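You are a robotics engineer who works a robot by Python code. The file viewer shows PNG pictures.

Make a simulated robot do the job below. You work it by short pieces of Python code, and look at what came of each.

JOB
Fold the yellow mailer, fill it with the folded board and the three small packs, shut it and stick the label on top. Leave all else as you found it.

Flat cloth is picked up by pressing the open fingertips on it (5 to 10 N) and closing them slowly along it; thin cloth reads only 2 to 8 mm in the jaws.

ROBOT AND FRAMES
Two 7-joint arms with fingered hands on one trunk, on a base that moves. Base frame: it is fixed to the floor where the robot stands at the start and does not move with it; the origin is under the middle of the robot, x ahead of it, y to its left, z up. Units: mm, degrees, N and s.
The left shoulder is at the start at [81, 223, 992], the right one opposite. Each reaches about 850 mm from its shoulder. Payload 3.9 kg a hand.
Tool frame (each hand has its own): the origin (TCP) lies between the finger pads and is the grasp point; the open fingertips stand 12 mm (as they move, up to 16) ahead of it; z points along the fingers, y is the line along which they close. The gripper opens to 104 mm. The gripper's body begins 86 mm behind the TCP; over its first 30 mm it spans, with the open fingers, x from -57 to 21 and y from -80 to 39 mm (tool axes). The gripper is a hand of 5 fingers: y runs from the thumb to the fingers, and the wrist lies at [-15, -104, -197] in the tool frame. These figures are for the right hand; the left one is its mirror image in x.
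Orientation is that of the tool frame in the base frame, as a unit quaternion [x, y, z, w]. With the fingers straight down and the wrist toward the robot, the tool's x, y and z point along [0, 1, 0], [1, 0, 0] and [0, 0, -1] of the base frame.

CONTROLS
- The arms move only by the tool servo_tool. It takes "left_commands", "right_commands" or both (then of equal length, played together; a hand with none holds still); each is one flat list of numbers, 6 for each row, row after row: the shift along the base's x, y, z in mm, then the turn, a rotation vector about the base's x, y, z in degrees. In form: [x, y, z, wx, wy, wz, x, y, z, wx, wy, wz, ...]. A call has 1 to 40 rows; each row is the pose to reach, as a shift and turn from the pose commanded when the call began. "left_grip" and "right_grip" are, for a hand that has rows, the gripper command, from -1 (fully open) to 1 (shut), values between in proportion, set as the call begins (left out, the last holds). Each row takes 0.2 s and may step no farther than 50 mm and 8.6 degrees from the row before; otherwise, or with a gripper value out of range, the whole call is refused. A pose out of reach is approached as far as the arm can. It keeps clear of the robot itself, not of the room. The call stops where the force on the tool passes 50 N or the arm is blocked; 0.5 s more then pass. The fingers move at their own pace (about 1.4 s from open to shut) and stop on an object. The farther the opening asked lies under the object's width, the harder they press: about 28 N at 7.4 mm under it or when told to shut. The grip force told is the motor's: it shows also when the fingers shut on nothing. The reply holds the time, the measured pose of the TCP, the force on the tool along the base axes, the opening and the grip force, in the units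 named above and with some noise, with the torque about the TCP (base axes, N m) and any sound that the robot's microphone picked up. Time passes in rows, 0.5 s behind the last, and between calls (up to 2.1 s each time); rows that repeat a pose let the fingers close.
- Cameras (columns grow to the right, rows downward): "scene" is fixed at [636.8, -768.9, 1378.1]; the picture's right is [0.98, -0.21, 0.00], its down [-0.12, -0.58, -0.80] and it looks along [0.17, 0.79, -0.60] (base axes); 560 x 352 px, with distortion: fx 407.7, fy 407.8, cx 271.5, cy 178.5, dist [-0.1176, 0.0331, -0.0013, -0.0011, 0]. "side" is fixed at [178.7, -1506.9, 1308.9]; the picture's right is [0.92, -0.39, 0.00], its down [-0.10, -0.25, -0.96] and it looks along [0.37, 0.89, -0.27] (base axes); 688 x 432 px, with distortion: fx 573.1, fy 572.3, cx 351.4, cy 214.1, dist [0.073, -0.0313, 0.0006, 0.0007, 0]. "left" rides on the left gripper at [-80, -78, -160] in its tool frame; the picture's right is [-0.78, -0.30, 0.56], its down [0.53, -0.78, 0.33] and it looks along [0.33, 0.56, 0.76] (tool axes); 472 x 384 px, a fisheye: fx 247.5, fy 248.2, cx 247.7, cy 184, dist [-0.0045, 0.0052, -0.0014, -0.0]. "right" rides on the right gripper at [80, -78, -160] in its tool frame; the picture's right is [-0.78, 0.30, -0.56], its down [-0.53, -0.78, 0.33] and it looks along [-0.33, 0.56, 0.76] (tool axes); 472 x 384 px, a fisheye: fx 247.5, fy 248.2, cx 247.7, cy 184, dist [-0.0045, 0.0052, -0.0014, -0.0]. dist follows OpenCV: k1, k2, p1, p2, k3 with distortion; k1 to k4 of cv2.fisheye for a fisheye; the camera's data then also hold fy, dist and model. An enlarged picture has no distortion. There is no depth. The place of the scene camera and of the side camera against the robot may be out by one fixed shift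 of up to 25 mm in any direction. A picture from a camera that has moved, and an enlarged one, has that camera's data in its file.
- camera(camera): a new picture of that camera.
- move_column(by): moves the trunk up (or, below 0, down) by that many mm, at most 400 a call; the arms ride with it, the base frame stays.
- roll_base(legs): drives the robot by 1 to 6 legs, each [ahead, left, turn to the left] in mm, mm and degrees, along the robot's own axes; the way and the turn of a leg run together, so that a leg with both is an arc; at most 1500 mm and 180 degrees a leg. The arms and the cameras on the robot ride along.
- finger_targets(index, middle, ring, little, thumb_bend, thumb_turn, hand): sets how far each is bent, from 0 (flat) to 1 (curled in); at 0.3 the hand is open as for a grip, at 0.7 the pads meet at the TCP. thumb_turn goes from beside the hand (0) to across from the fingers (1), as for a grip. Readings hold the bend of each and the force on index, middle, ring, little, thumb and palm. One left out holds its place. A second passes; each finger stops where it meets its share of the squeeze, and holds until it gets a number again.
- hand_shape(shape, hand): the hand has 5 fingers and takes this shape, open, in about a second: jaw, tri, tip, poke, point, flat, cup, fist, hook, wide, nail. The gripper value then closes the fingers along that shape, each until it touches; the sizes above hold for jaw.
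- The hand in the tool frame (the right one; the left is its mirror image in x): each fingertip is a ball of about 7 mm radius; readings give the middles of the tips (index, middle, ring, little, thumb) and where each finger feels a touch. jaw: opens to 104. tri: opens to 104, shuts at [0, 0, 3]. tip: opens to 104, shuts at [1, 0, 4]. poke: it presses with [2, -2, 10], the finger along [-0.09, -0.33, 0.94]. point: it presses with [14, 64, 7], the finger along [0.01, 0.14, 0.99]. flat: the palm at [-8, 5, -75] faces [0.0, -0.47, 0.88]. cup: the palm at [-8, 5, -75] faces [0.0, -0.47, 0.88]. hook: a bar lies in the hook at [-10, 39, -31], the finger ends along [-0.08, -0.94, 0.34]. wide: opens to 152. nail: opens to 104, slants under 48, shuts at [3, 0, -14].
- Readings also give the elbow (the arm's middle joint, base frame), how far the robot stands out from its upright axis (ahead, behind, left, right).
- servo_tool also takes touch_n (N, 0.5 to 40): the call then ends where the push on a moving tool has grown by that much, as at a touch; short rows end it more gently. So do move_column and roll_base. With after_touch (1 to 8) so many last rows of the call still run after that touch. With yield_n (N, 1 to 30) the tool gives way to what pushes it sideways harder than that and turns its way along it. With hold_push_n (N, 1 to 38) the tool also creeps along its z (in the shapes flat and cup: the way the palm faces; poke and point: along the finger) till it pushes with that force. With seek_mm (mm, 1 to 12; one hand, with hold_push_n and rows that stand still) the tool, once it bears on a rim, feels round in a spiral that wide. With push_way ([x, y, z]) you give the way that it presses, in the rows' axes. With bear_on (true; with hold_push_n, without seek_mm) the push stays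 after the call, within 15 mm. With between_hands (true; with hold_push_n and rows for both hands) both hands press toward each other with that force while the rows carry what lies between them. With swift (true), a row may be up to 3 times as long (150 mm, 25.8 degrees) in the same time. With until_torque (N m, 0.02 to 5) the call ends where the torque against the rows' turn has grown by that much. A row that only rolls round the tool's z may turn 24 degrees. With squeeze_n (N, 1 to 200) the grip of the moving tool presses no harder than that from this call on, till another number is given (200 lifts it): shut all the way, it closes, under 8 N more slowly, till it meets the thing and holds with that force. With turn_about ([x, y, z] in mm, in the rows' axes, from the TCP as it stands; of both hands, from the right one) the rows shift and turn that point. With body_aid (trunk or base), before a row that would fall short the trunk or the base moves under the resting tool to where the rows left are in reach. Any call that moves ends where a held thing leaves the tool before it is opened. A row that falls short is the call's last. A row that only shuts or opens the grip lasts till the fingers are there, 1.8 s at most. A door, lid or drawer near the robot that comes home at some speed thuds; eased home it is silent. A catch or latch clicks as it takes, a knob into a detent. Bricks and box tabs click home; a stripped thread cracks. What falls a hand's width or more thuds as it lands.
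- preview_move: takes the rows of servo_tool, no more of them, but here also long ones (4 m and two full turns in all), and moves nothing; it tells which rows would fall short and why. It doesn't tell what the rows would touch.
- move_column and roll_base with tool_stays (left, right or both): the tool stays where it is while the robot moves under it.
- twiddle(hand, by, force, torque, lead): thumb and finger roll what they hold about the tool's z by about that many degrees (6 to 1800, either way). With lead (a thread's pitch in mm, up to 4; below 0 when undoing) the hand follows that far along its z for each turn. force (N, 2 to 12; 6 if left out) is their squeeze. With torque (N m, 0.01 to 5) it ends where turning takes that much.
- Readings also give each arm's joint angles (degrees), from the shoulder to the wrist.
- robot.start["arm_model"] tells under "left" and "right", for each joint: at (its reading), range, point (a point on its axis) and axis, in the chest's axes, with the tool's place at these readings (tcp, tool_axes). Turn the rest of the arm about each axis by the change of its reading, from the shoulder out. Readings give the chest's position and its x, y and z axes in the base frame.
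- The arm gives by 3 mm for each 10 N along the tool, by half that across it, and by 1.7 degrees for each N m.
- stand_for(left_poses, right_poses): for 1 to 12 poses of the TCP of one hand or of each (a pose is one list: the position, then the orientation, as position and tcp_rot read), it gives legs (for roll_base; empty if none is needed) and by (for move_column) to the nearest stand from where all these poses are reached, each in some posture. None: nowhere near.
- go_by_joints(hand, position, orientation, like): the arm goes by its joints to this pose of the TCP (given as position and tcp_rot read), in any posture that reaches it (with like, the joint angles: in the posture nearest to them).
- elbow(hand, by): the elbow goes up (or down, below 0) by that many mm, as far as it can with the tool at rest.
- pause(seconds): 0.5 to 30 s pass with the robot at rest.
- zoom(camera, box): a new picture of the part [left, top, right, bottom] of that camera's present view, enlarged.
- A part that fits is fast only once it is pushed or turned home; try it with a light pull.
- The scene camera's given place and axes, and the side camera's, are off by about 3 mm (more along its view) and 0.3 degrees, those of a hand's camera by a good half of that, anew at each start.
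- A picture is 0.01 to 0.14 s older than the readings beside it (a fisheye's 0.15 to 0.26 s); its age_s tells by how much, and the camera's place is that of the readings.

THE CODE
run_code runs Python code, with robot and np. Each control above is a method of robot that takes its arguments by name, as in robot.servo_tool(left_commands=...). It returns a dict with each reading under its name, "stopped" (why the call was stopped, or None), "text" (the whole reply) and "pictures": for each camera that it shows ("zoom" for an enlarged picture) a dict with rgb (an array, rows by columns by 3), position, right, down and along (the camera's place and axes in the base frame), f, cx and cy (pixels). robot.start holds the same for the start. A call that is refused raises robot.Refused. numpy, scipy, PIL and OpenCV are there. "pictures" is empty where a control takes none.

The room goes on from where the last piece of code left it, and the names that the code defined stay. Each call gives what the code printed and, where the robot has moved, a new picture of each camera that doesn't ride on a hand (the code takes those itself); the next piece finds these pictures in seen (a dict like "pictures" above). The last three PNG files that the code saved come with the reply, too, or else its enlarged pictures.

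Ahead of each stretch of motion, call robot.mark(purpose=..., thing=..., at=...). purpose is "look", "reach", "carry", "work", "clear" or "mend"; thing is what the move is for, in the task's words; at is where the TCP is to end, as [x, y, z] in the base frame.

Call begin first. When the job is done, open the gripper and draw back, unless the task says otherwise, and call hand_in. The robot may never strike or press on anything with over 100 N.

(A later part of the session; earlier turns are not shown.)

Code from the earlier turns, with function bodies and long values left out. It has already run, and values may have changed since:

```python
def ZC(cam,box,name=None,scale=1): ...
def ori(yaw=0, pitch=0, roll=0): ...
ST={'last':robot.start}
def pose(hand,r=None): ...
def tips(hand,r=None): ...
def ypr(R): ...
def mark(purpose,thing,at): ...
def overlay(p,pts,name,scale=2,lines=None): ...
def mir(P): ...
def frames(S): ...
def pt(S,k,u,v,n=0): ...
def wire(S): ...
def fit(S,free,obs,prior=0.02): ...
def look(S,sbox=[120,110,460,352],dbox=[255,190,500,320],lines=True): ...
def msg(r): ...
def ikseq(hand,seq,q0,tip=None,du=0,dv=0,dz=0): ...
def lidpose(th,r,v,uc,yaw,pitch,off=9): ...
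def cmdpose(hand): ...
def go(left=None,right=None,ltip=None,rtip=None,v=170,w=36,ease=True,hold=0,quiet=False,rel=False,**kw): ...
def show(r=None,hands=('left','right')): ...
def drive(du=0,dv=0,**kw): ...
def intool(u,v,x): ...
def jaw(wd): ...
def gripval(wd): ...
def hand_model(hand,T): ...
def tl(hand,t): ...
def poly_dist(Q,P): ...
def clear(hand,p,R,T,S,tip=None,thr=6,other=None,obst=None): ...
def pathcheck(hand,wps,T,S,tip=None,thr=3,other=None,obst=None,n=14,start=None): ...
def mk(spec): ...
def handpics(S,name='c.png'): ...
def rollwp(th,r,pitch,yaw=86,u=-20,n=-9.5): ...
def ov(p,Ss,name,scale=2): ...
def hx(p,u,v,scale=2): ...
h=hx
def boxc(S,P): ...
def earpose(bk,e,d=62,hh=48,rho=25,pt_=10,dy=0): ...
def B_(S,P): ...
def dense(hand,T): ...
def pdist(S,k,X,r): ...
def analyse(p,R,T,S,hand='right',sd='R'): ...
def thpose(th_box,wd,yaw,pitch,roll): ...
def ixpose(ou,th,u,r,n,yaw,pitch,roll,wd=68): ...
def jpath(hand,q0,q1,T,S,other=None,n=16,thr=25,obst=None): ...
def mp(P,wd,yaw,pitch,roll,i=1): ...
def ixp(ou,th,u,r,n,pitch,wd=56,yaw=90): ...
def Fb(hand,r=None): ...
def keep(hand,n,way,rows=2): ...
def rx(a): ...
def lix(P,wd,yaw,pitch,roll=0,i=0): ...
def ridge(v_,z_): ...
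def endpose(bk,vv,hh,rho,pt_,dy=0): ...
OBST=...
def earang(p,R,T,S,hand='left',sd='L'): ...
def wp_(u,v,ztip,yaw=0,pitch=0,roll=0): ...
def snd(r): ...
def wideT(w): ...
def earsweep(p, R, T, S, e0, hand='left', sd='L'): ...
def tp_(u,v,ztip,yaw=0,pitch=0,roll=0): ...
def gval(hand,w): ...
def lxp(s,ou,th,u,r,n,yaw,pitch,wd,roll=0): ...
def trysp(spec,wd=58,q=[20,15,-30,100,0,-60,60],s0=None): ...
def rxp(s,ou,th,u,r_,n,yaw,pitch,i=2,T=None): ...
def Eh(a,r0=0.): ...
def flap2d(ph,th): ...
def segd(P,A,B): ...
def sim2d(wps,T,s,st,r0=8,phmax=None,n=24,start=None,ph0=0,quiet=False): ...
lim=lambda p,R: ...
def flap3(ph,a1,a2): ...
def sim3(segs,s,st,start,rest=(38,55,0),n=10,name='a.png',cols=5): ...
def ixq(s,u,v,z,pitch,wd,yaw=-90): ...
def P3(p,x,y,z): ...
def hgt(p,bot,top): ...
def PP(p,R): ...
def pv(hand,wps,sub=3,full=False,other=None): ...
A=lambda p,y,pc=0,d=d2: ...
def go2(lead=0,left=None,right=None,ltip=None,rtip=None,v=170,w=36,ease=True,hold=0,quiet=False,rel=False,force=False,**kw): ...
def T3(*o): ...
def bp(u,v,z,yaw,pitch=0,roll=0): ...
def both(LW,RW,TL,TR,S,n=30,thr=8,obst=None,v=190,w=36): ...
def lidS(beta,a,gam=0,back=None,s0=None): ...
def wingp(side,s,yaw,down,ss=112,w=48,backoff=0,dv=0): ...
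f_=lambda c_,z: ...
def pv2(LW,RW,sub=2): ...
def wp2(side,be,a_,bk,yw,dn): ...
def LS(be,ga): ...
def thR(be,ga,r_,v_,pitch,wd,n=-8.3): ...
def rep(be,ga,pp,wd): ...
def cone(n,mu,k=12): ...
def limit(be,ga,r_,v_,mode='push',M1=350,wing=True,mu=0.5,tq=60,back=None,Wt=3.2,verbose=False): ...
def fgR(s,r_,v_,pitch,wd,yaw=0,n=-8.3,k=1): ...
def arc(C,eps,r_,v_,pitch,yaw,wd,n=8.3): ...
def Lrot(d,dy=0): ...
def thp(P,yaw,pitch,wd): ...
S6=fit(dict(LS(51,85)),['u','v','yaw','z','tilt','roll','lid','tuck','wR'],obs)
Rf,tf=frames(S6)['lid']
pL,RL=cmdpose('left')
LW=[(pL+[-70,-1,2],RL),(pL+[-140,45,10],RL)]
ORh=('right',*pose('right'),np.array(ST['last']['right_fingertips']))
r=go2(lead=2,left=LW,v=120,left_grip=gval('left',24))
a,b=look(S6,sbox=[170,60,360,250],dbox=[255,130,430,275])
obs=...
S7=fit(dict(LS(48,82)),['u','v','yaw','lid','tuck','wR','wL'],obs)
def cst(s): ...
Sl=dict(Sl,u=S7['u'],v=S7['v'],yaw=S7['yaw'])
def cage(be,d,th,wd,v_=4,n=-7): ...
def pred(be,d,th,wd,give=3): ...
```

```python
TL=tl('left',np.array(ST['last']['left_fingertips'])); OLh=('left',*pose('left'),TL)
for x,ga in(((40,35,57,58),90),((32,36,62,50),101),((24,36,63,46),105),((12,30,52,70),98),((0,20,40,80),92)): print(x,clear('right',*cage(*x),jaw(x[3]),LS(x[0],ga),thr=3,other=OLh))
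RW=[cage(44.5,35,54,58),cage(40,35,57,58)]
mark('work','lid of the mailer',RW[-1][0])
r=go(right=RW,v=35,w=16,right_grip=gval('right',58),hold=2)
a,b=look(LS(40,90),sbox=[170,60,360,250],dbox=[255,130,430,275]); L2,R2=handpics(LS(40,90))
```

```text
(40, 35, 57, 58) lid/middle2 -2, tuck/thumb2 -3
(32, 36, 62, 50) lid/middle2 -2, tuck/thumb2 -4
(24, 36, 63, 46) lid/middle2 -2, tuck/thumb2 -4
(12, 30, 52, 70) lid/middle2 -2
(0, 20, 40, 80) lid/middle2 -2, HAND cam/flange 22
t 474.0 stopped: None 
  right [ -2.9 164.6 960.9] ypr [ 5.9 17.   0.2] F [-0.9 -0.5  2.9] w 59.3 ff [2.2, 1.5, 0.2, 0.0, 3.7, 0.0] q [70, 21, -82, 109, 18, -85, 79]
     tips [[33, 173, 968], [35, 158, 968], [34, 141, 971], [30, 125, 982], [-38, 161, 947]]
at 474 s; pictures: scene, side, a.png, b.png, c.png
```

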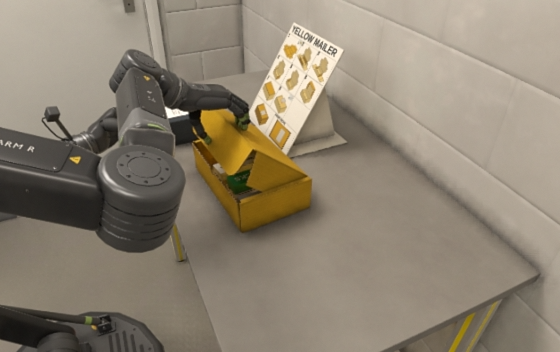

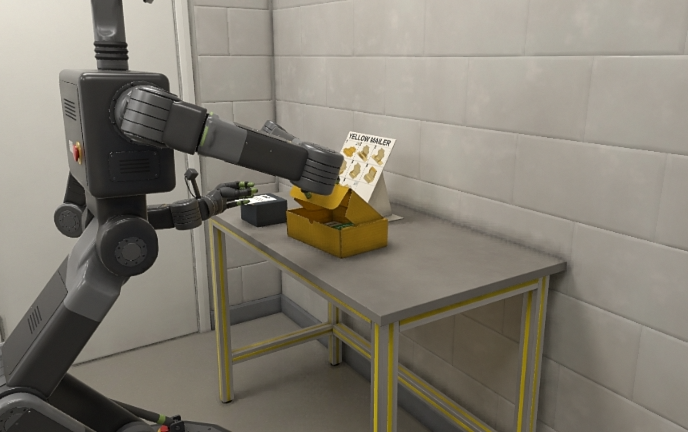

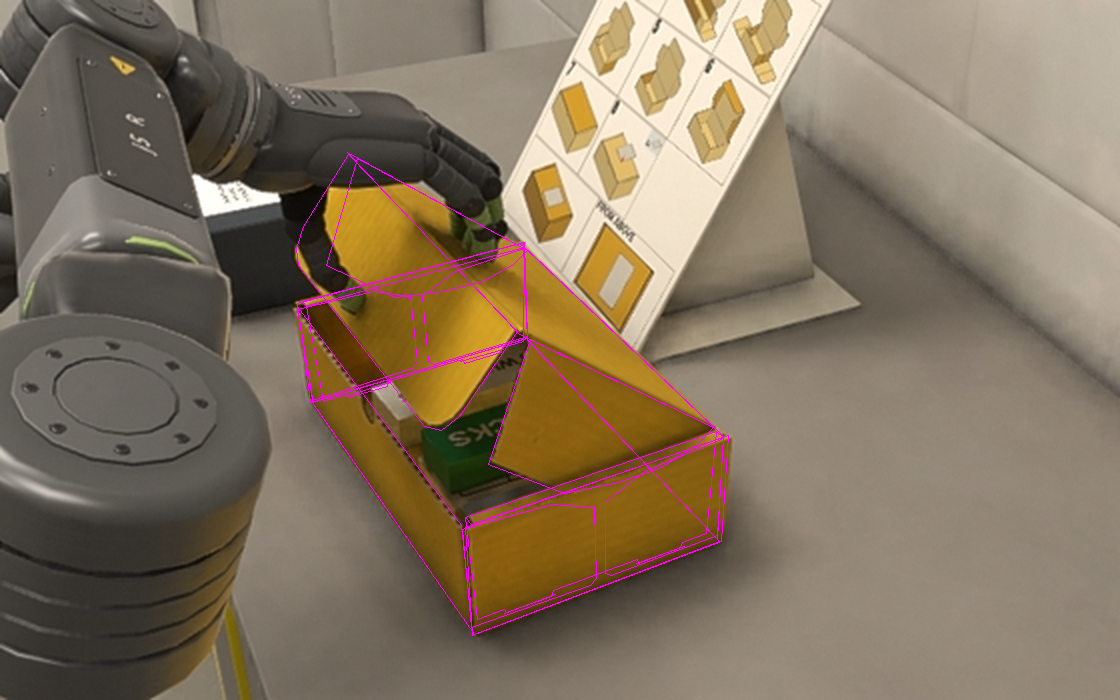

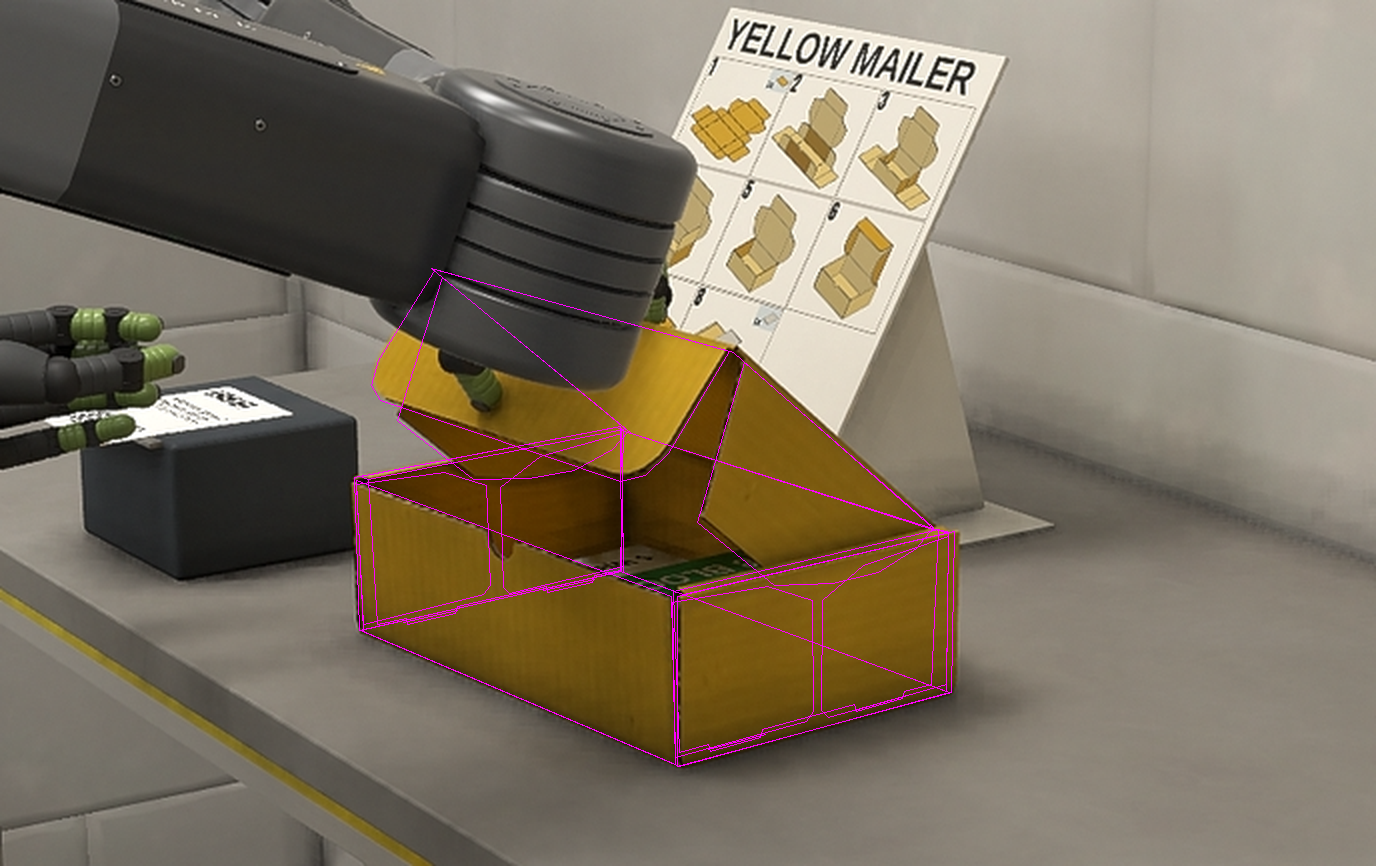

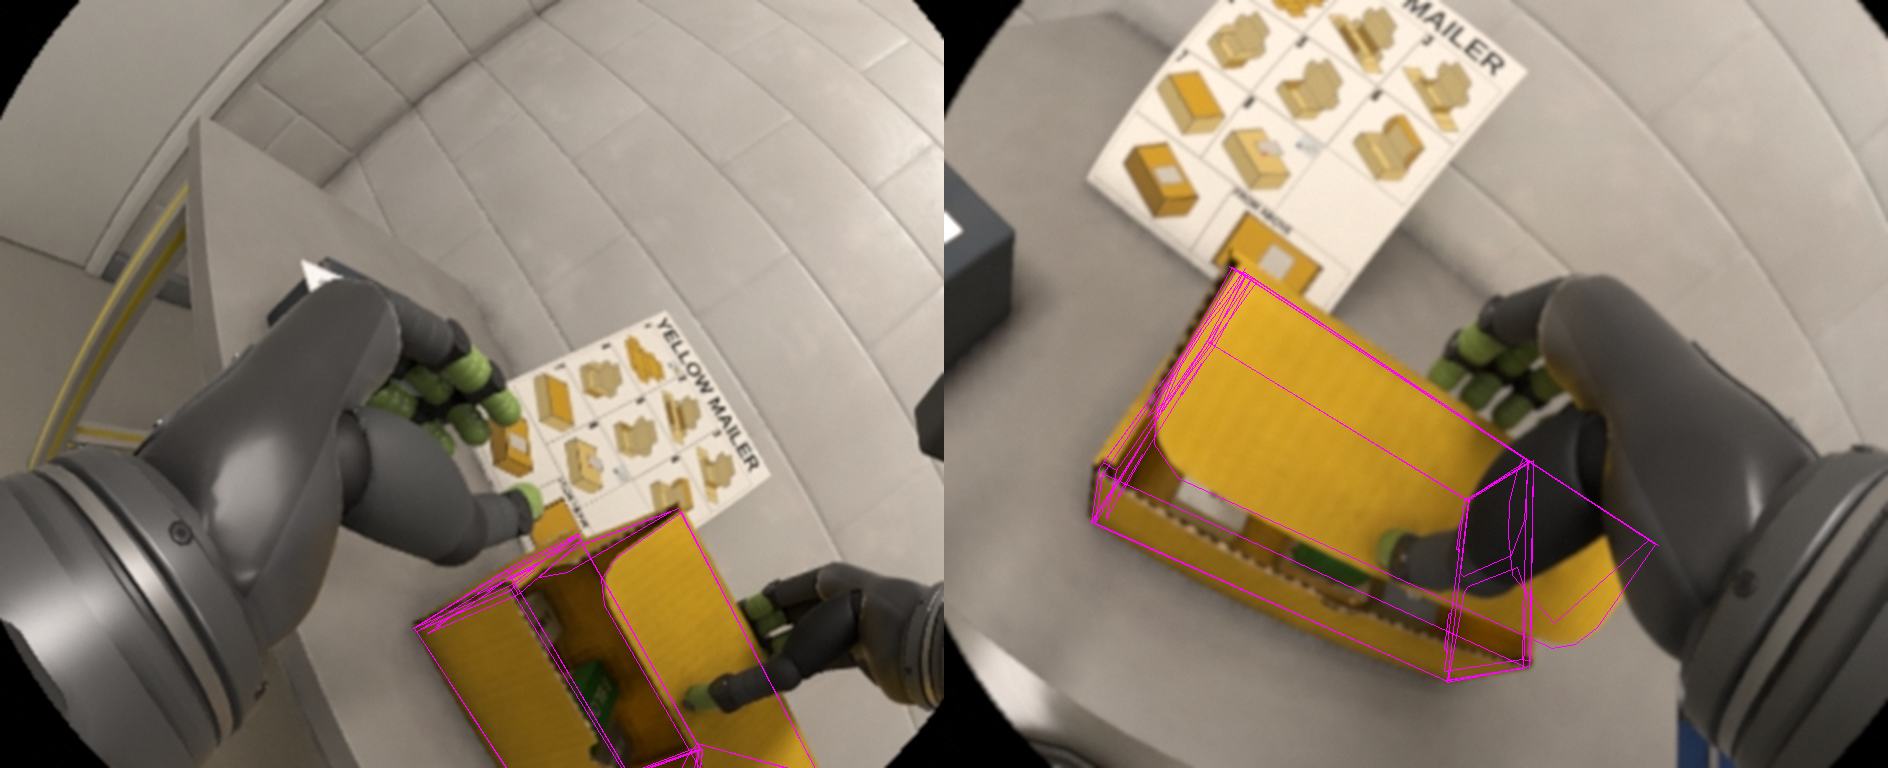

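```python
pred(31,36,63.5,48,give=4)
RW=[cage(36,35.5,60,48),cage(31,36,63.5,48)]
mark('work','lid of the mailer',RW[-1][0])
r=go(right=RW,v=35,w=16,right_grip=gval('right',48),hold=2)
a,b=look(LS(31.5,102),sbox=[190,100,340,240],dbox=[270,170,410,270]); L2,R2=handpics(LS(31.5,102))
```

```text
(31, 36, 63.5, 48) TCP [ -6. 164. 935.] r 52 gam 103 [-79.  15. 113.]
t 475.9 stopped: None 
  right [ -7.9 165.2 937.4] ypr [ 5.6 32.7 -0.2] F [-2.1 -0.5  3.5] w 54.8 ff [2.6, 1.6, 0.1, 0.1, 3.8, 0.0] q [64, 22, -91, 112, -7, -84, 89]
     tips [[23, 174, 953], [24, 157, 953], [23, 141, 956], [17, 125, 965], [-36, 163, 917]]
at 476 s; pictures: scene, side, a.png, b.png, c.png
```

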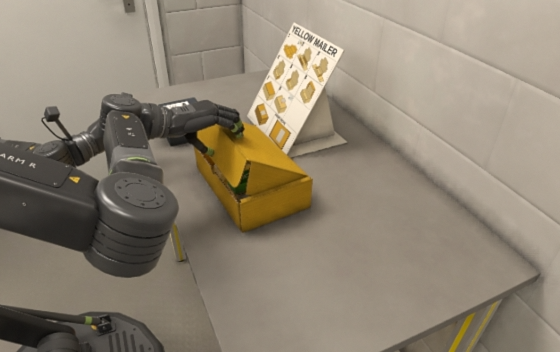

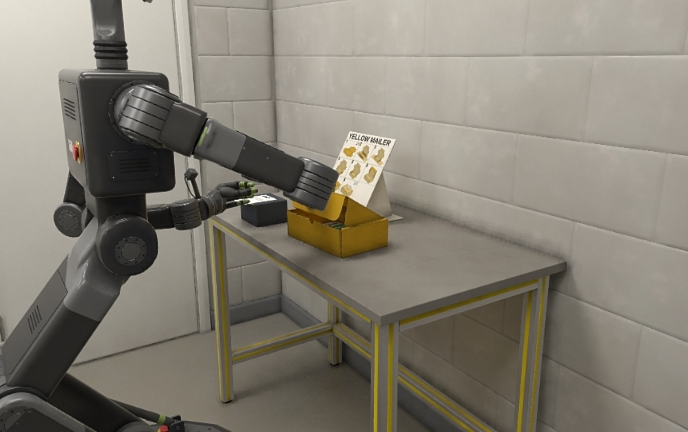

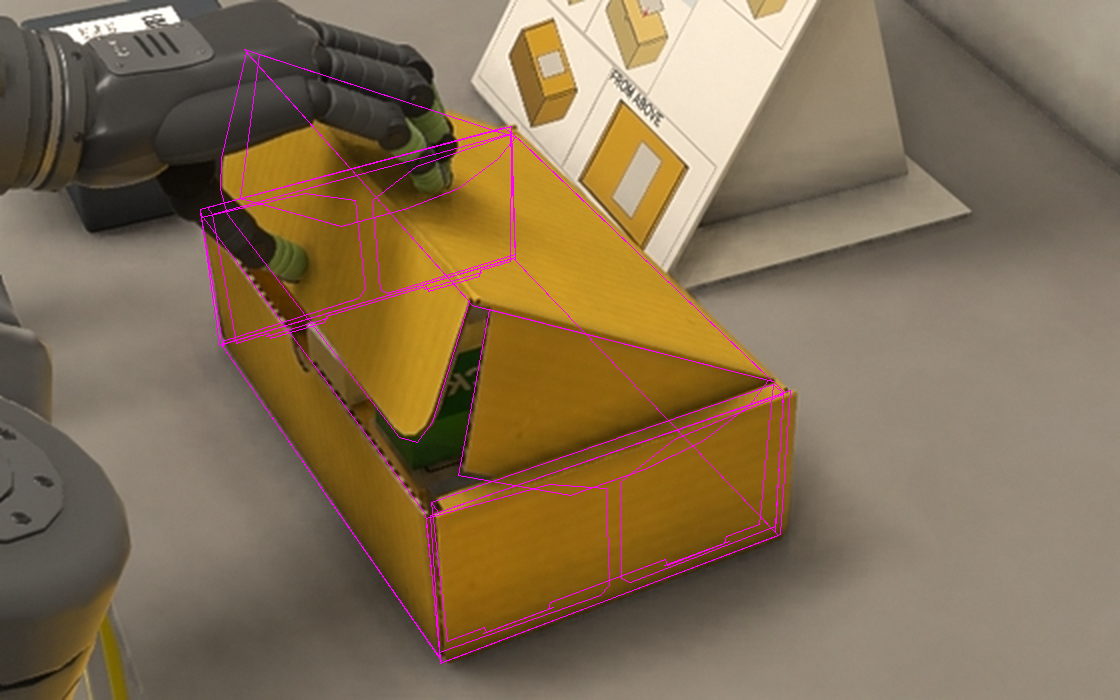

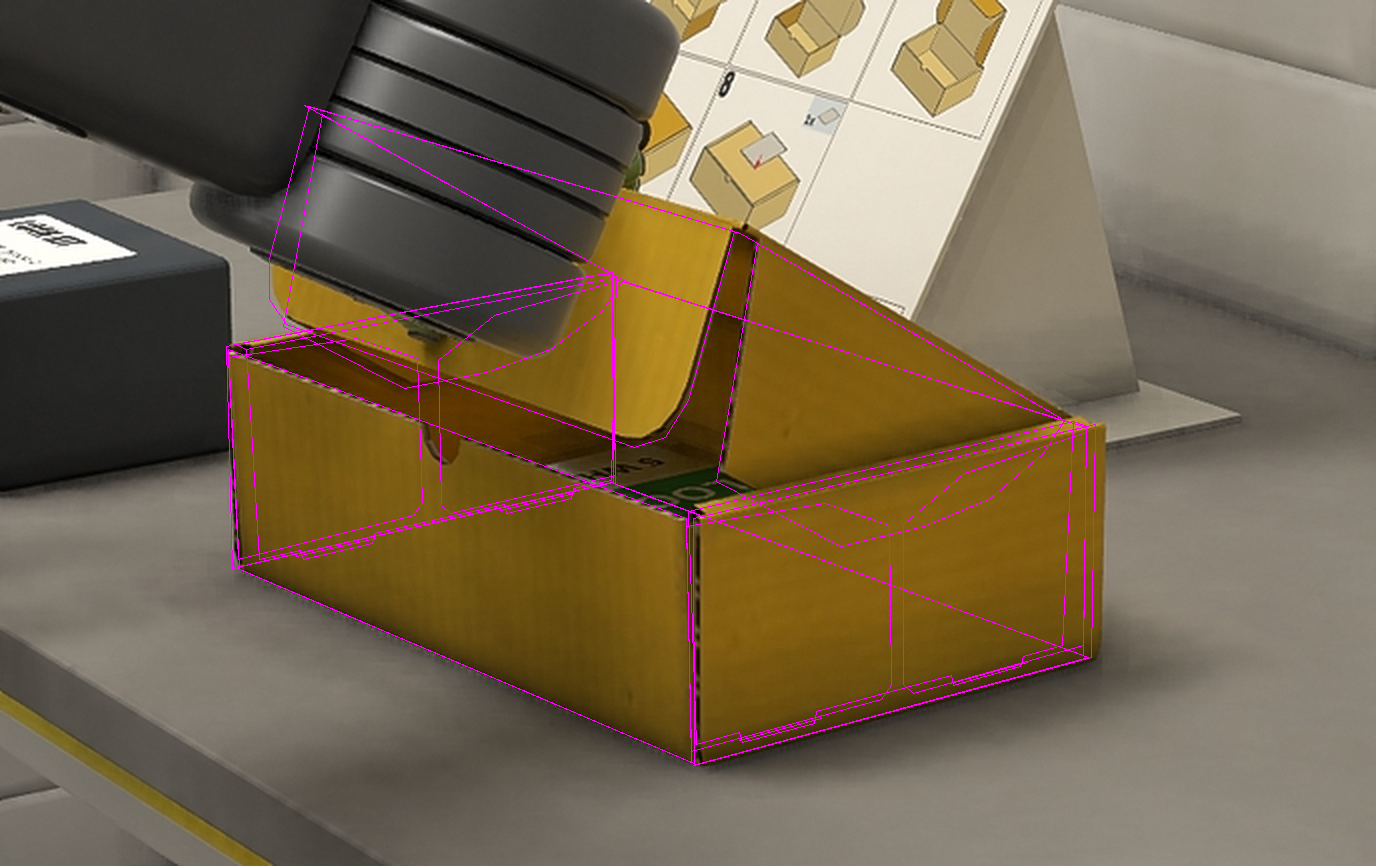

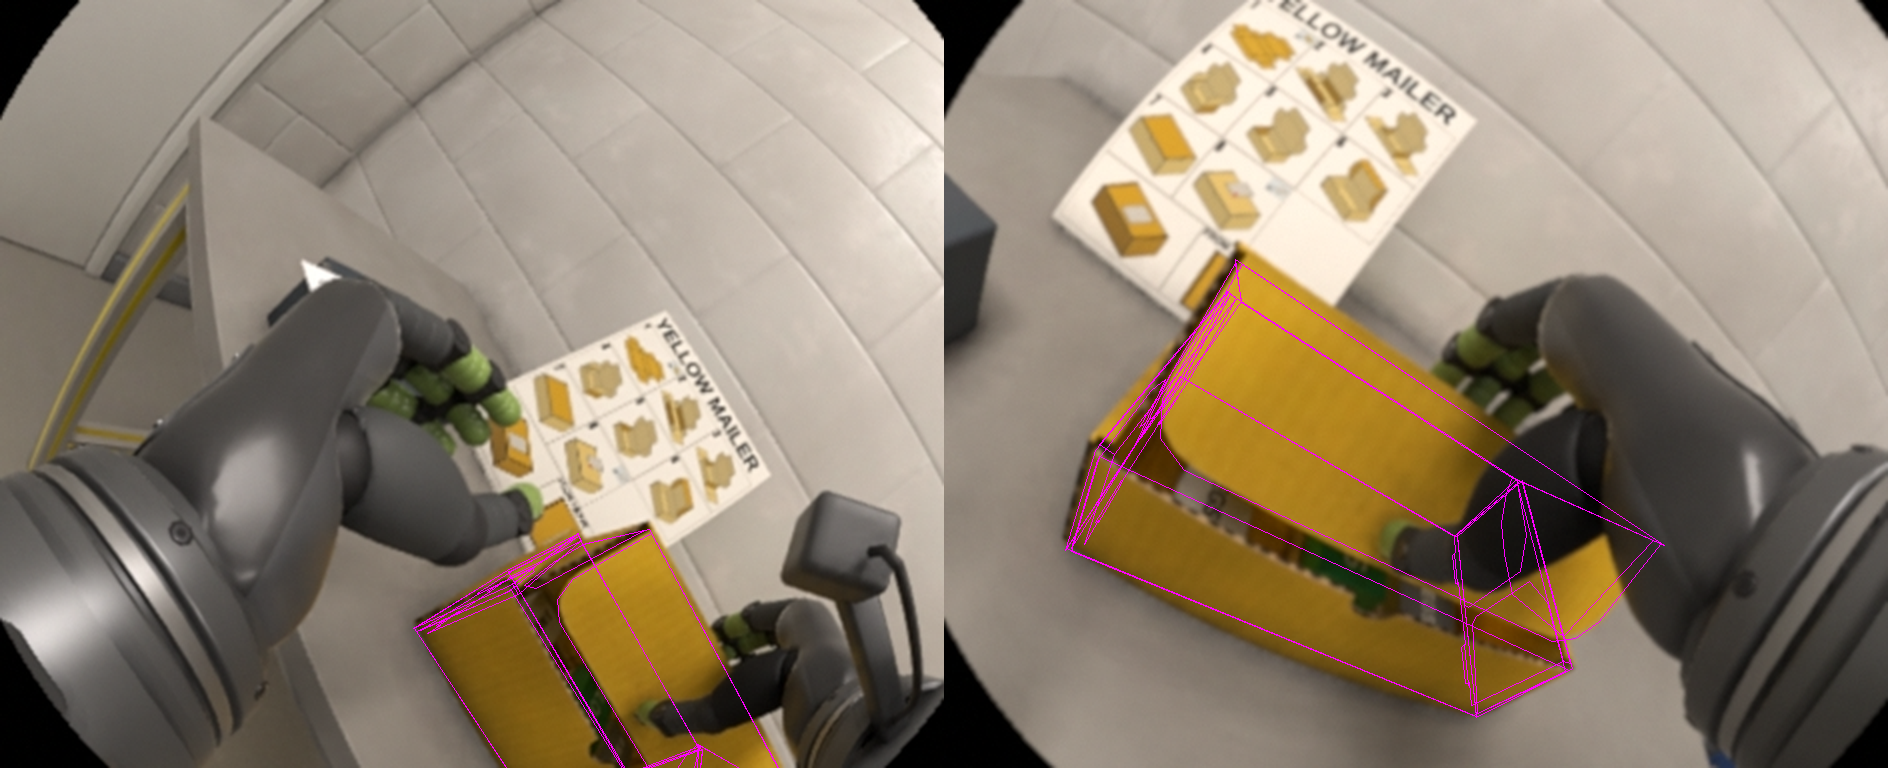

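```python
obs=[(h(b,741,228),'lid',(319,-117)),(h(b,632,437),'tuck',(391,-95)),(h(b,668,428),'tuck',(385,-108)),(h(b,286,319),'tuck',(391,95)),(h(b,720,474),'wR',(288,-187)),(h(b,697,764),'base',(-81.5,-128)),(h(b,238,567),'base',(-81.5,128)),(h(b,697,517),'outR',(-82.5,-207)),(h(b,1104,426),'outR',(82.5,-207)),(h(b,1098,657),'base',(81.5,-128)),(h(b,229,350),'front',(-160,125.5)),(h(b,688,519),'front',(-160,-125.5)),
(h(a,474,301),'lid',(319,-117)),(h(a,398,433),'tuck',(391,-95)),(h(a,420,432),'tuck',(385,-108)),(h(a,463,470),'wR',(288,-187)),(h(a,443,660),'base',(-81.5,-128)),(h(a,796,392),'outR',(82.5,-207)),(h(a,515,128),'lid',(159,117)),(h(a,777,382),'lid',(159,-117)),(h(a,428,513),'front',(-160,-125.5))]
S8=fit(dict(LS(32,101)),['u','v','yaw','lid','tuck','wR','front'],obs); cst(S8)
print('front top',boxc(S8,pt(S8,'front',-160,0)).round(1)); print(ST['last']['right_fingertips'],ST['last']['right_grip_force'])
z1=ZC('scene',[215,160,275,215]); overlay(z1,None,'a.png',2,wire(S8))
z2=ZC('left',[230,250,390,384]); overlay(z2,None,'b.png',2,None)
z3=ZC('right',[60,170,330,370]); overlay(z3,None,'c.png',2,None)
```

```text
rms 1.47 {'u': 46.8, 'v': 154.7, 'yaw': 5.7, 'front': 88.1, 'back': 90.5, 'lid': 57.3, 'z': 0, 'tuck': 100.8, 'wR': 88.9, 'ebR': 90, 'efR': 87.2, 'outR': 90, 'rollR': 180, 'ebL': 90, 'tilt': 0, 'roll': 0, 'efL': 90, 'outL': 90, 'rollL': 180, 'wL': 89}
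beta 32.2 gam 100.8 | thumb r 54 n -7.7 v 16 | finger d 33 n -8.4 | D 69.5 ang 64.2 | tip u -80.8 z 95.7 rad 162.7 | thumb [-81.3  16.2 115.6]
front top [-84.1   0.   78.5]
[[6.0, 34.7, 3.8], [-11.3, 34.8, 3.4], [-27.3, 33.7, -0.2], [-42.9, 32.3, -11.9], [0.3, -34.7, 2.5]] 4.8
at 476 s; pictures: a.png, b.png, c.png
```

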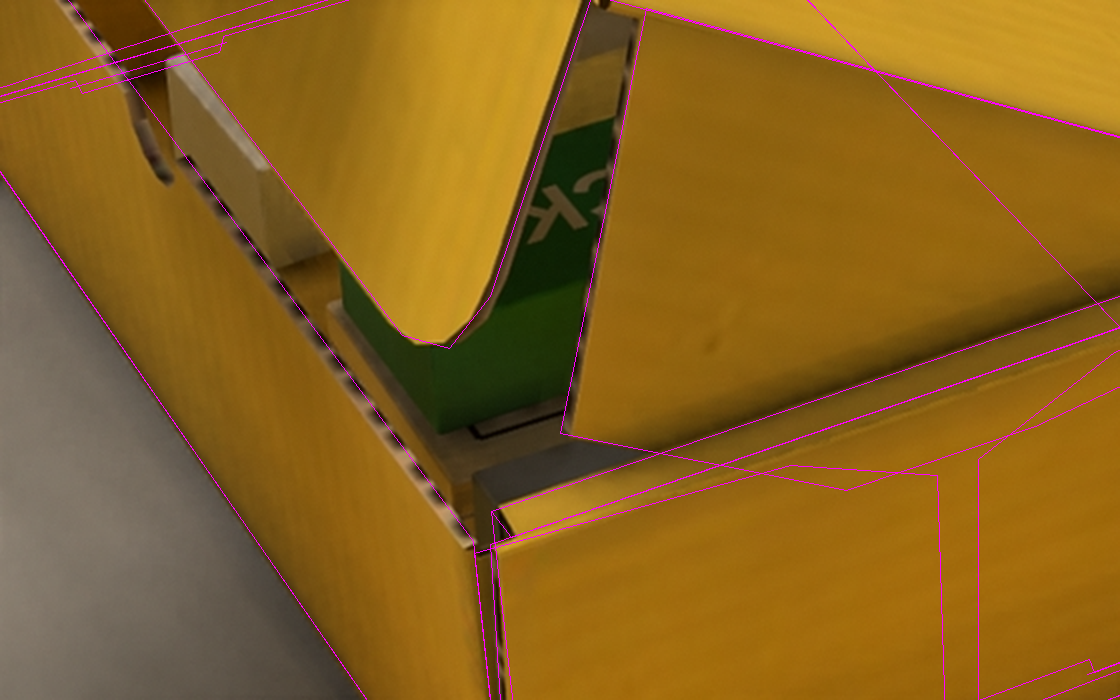

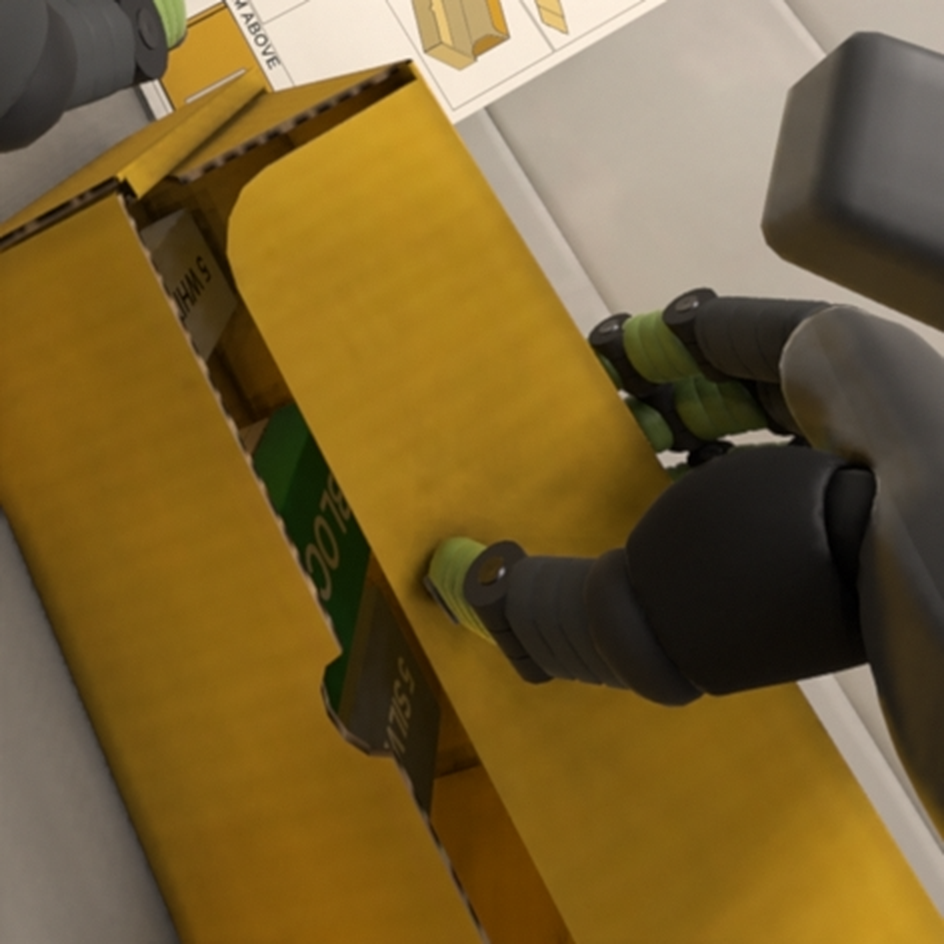

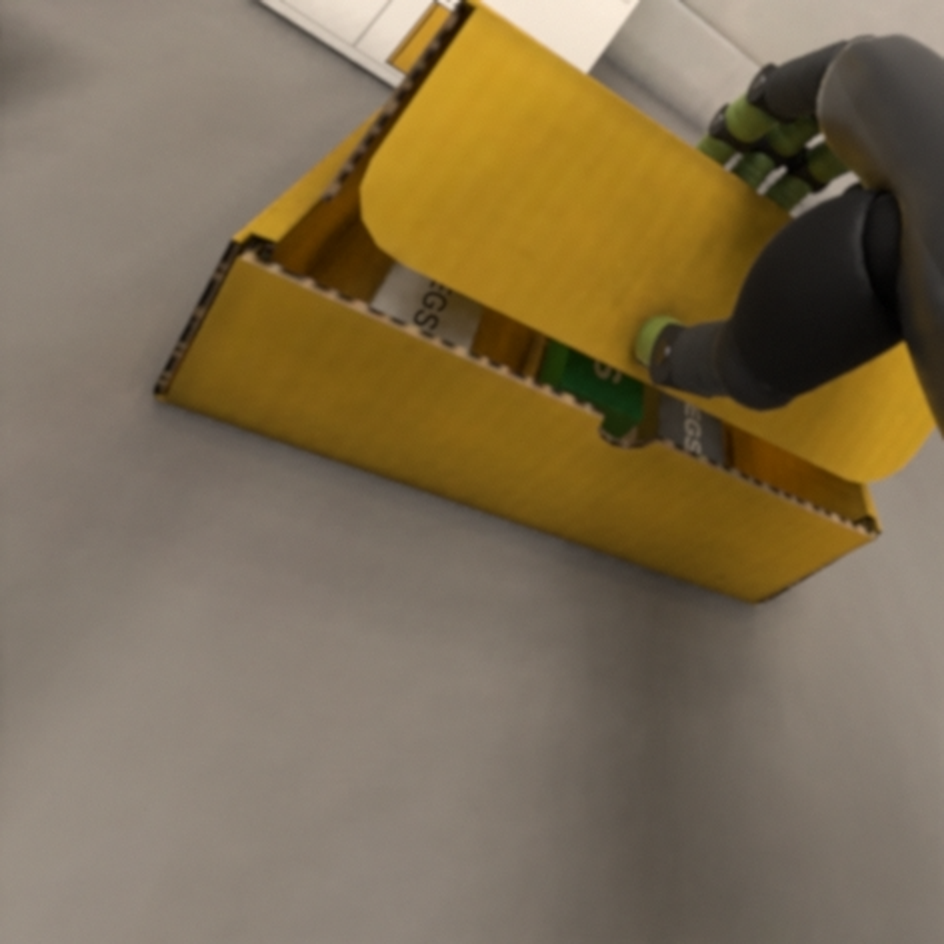

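```python
Sl=dict(Sl,u=S8['u'],v=S8['v'],yaw=S8['yaw'],front=88.1)
RW=[cage(28,33,68,46)]
mark('work','lid of the mailer',RW[-1][0])
r=go(right=RW,v=30,w=14,right_grip=gval('right',44.5),hold=3); print(r['right_grip_force'])
a,b=look(LS(29,105),sbox=[190,100,340,240],dbox=[270,170,410,270]); z1=ZC('scene',[215,160,275,215]); overlay(z1,None,'c.png',2,None)
```

```text
t 477.4 stopped: None 
  right [-10.5 165.2 928.7] ypr [ 5.7 39.9  0.1] F [-0.2 -0.2  2.5] w 51.7 ff [2.5, 1.5, 0.1, 0.0, 3.4, 0.0] q [61, 22, -94, 111, -19, -84, 93]
     tips [[16, 173, 947], [19, 156, 947], [18, 141, 950], [10, 124, 957], [-34, 163, 905]]
4.9
at 477 s; pictures: scene, side, a.png, b.png, c.png
```

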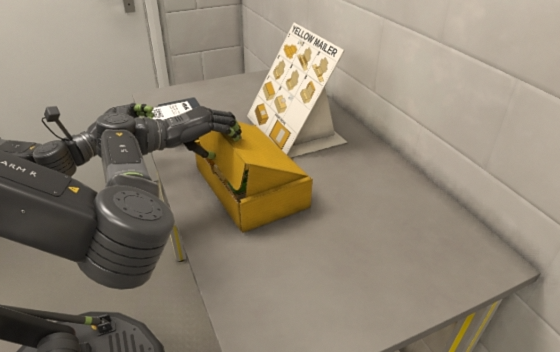

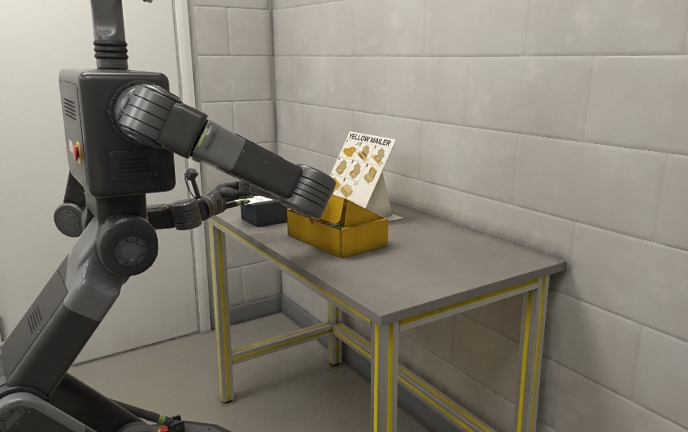

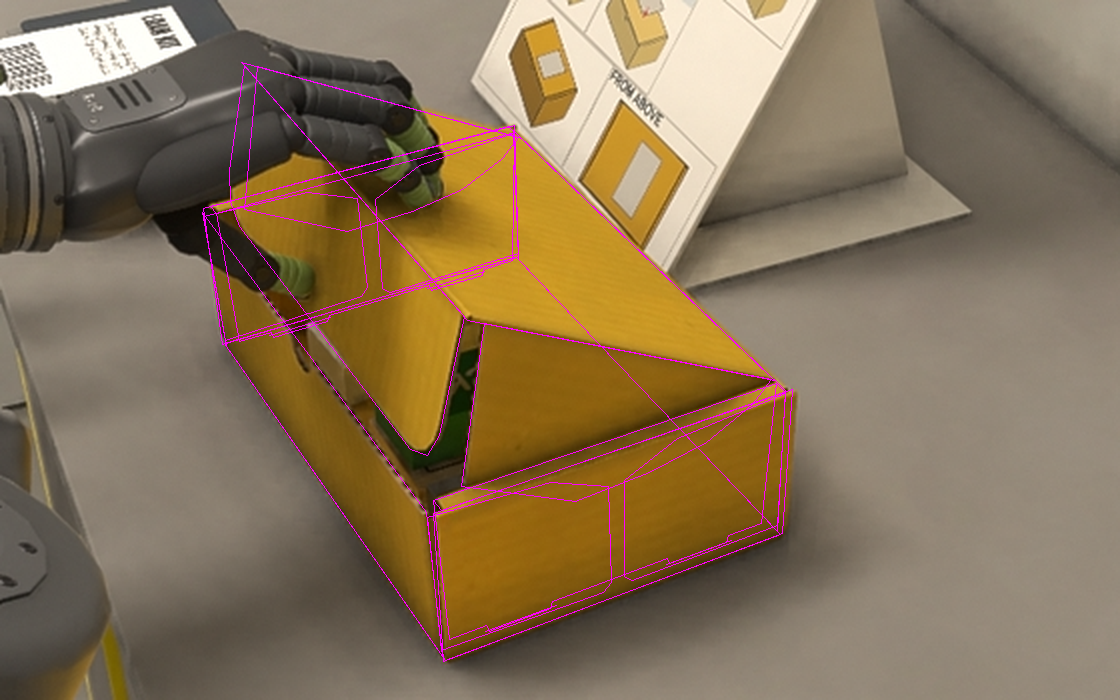

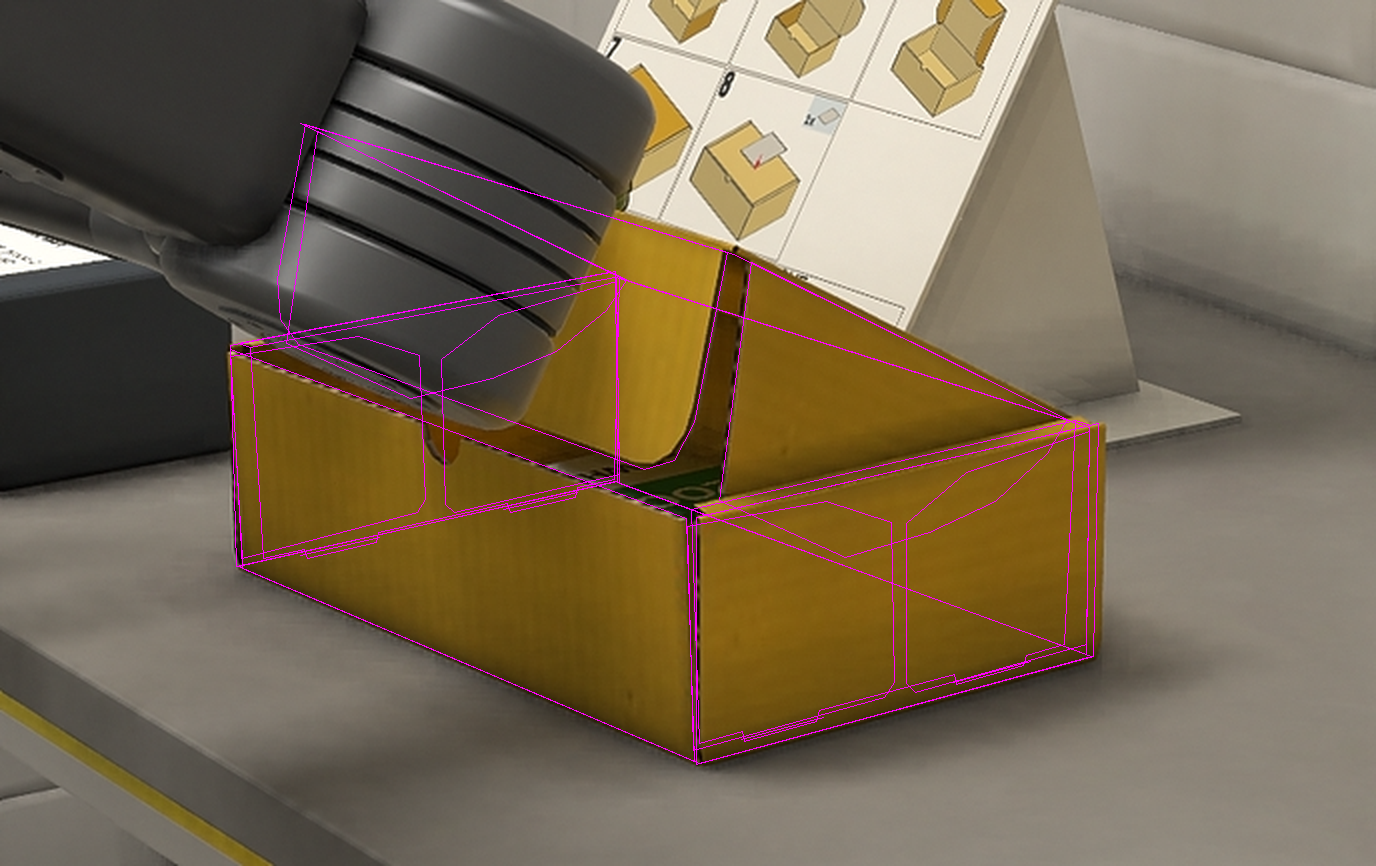

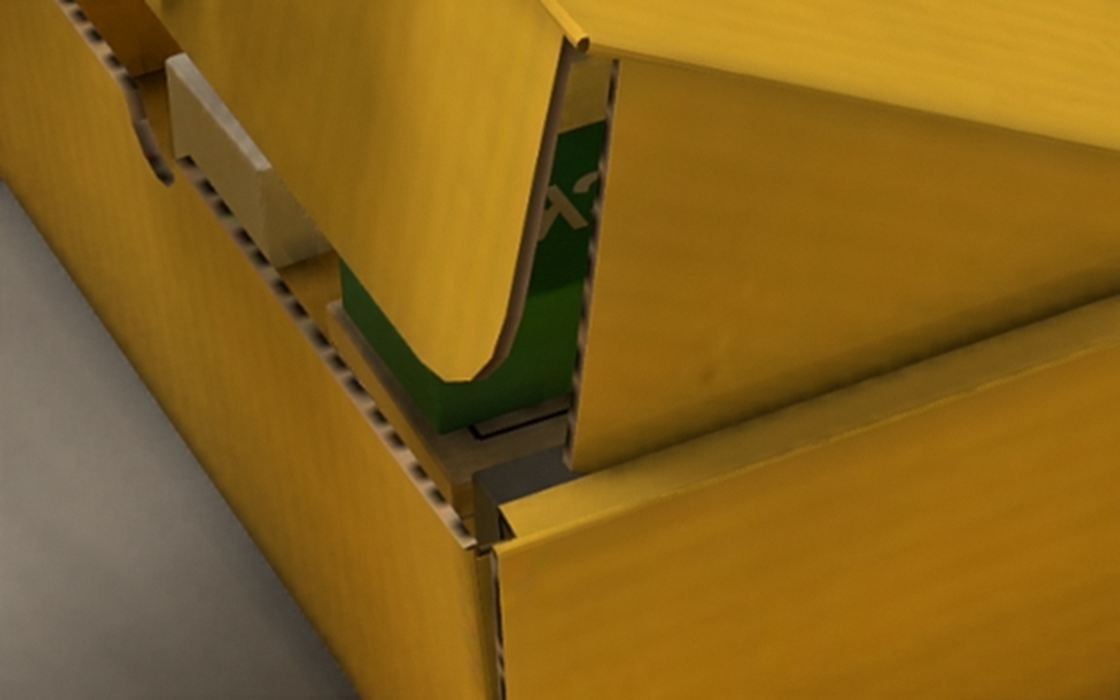

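```python
RW=[cage(25,33,68,46),cage(22.3,33,68,46)]
mark('work','lid of the mailer',RW[-1][0])
r=go(right=RW,v=25,w=14,hold=2); print(boxc(Sl,tips('right')[4]))
a,b=look(LS(23.5,105),sbox=[190,100,340,240],dbox=[270,170,410,270]); z1=ZC('scene',[205,145,275,215]); overlay(z1,None,'c.png',2,None)
```

```text
t 478.9 stopped: None 
  right [-13.8 164.4 915.3] ypr [ 5.7 45.9  0.1] F [-0.8 -0.4  2.2] w 51.5 ff [2.4, 1.6, 0.0, 0.0, 3.3, 0.0] q [59, 22, -98, 109, -29, -85, 98]
     tips [[11, 172, 936], [14, 156, 937], [12, 140, 939], [3, 123, 946], [-34, 163, 889]]
[-80.1  16.2  88.3]
at 479 s; pictures: scene, side, a.png, b.png, c.png
```

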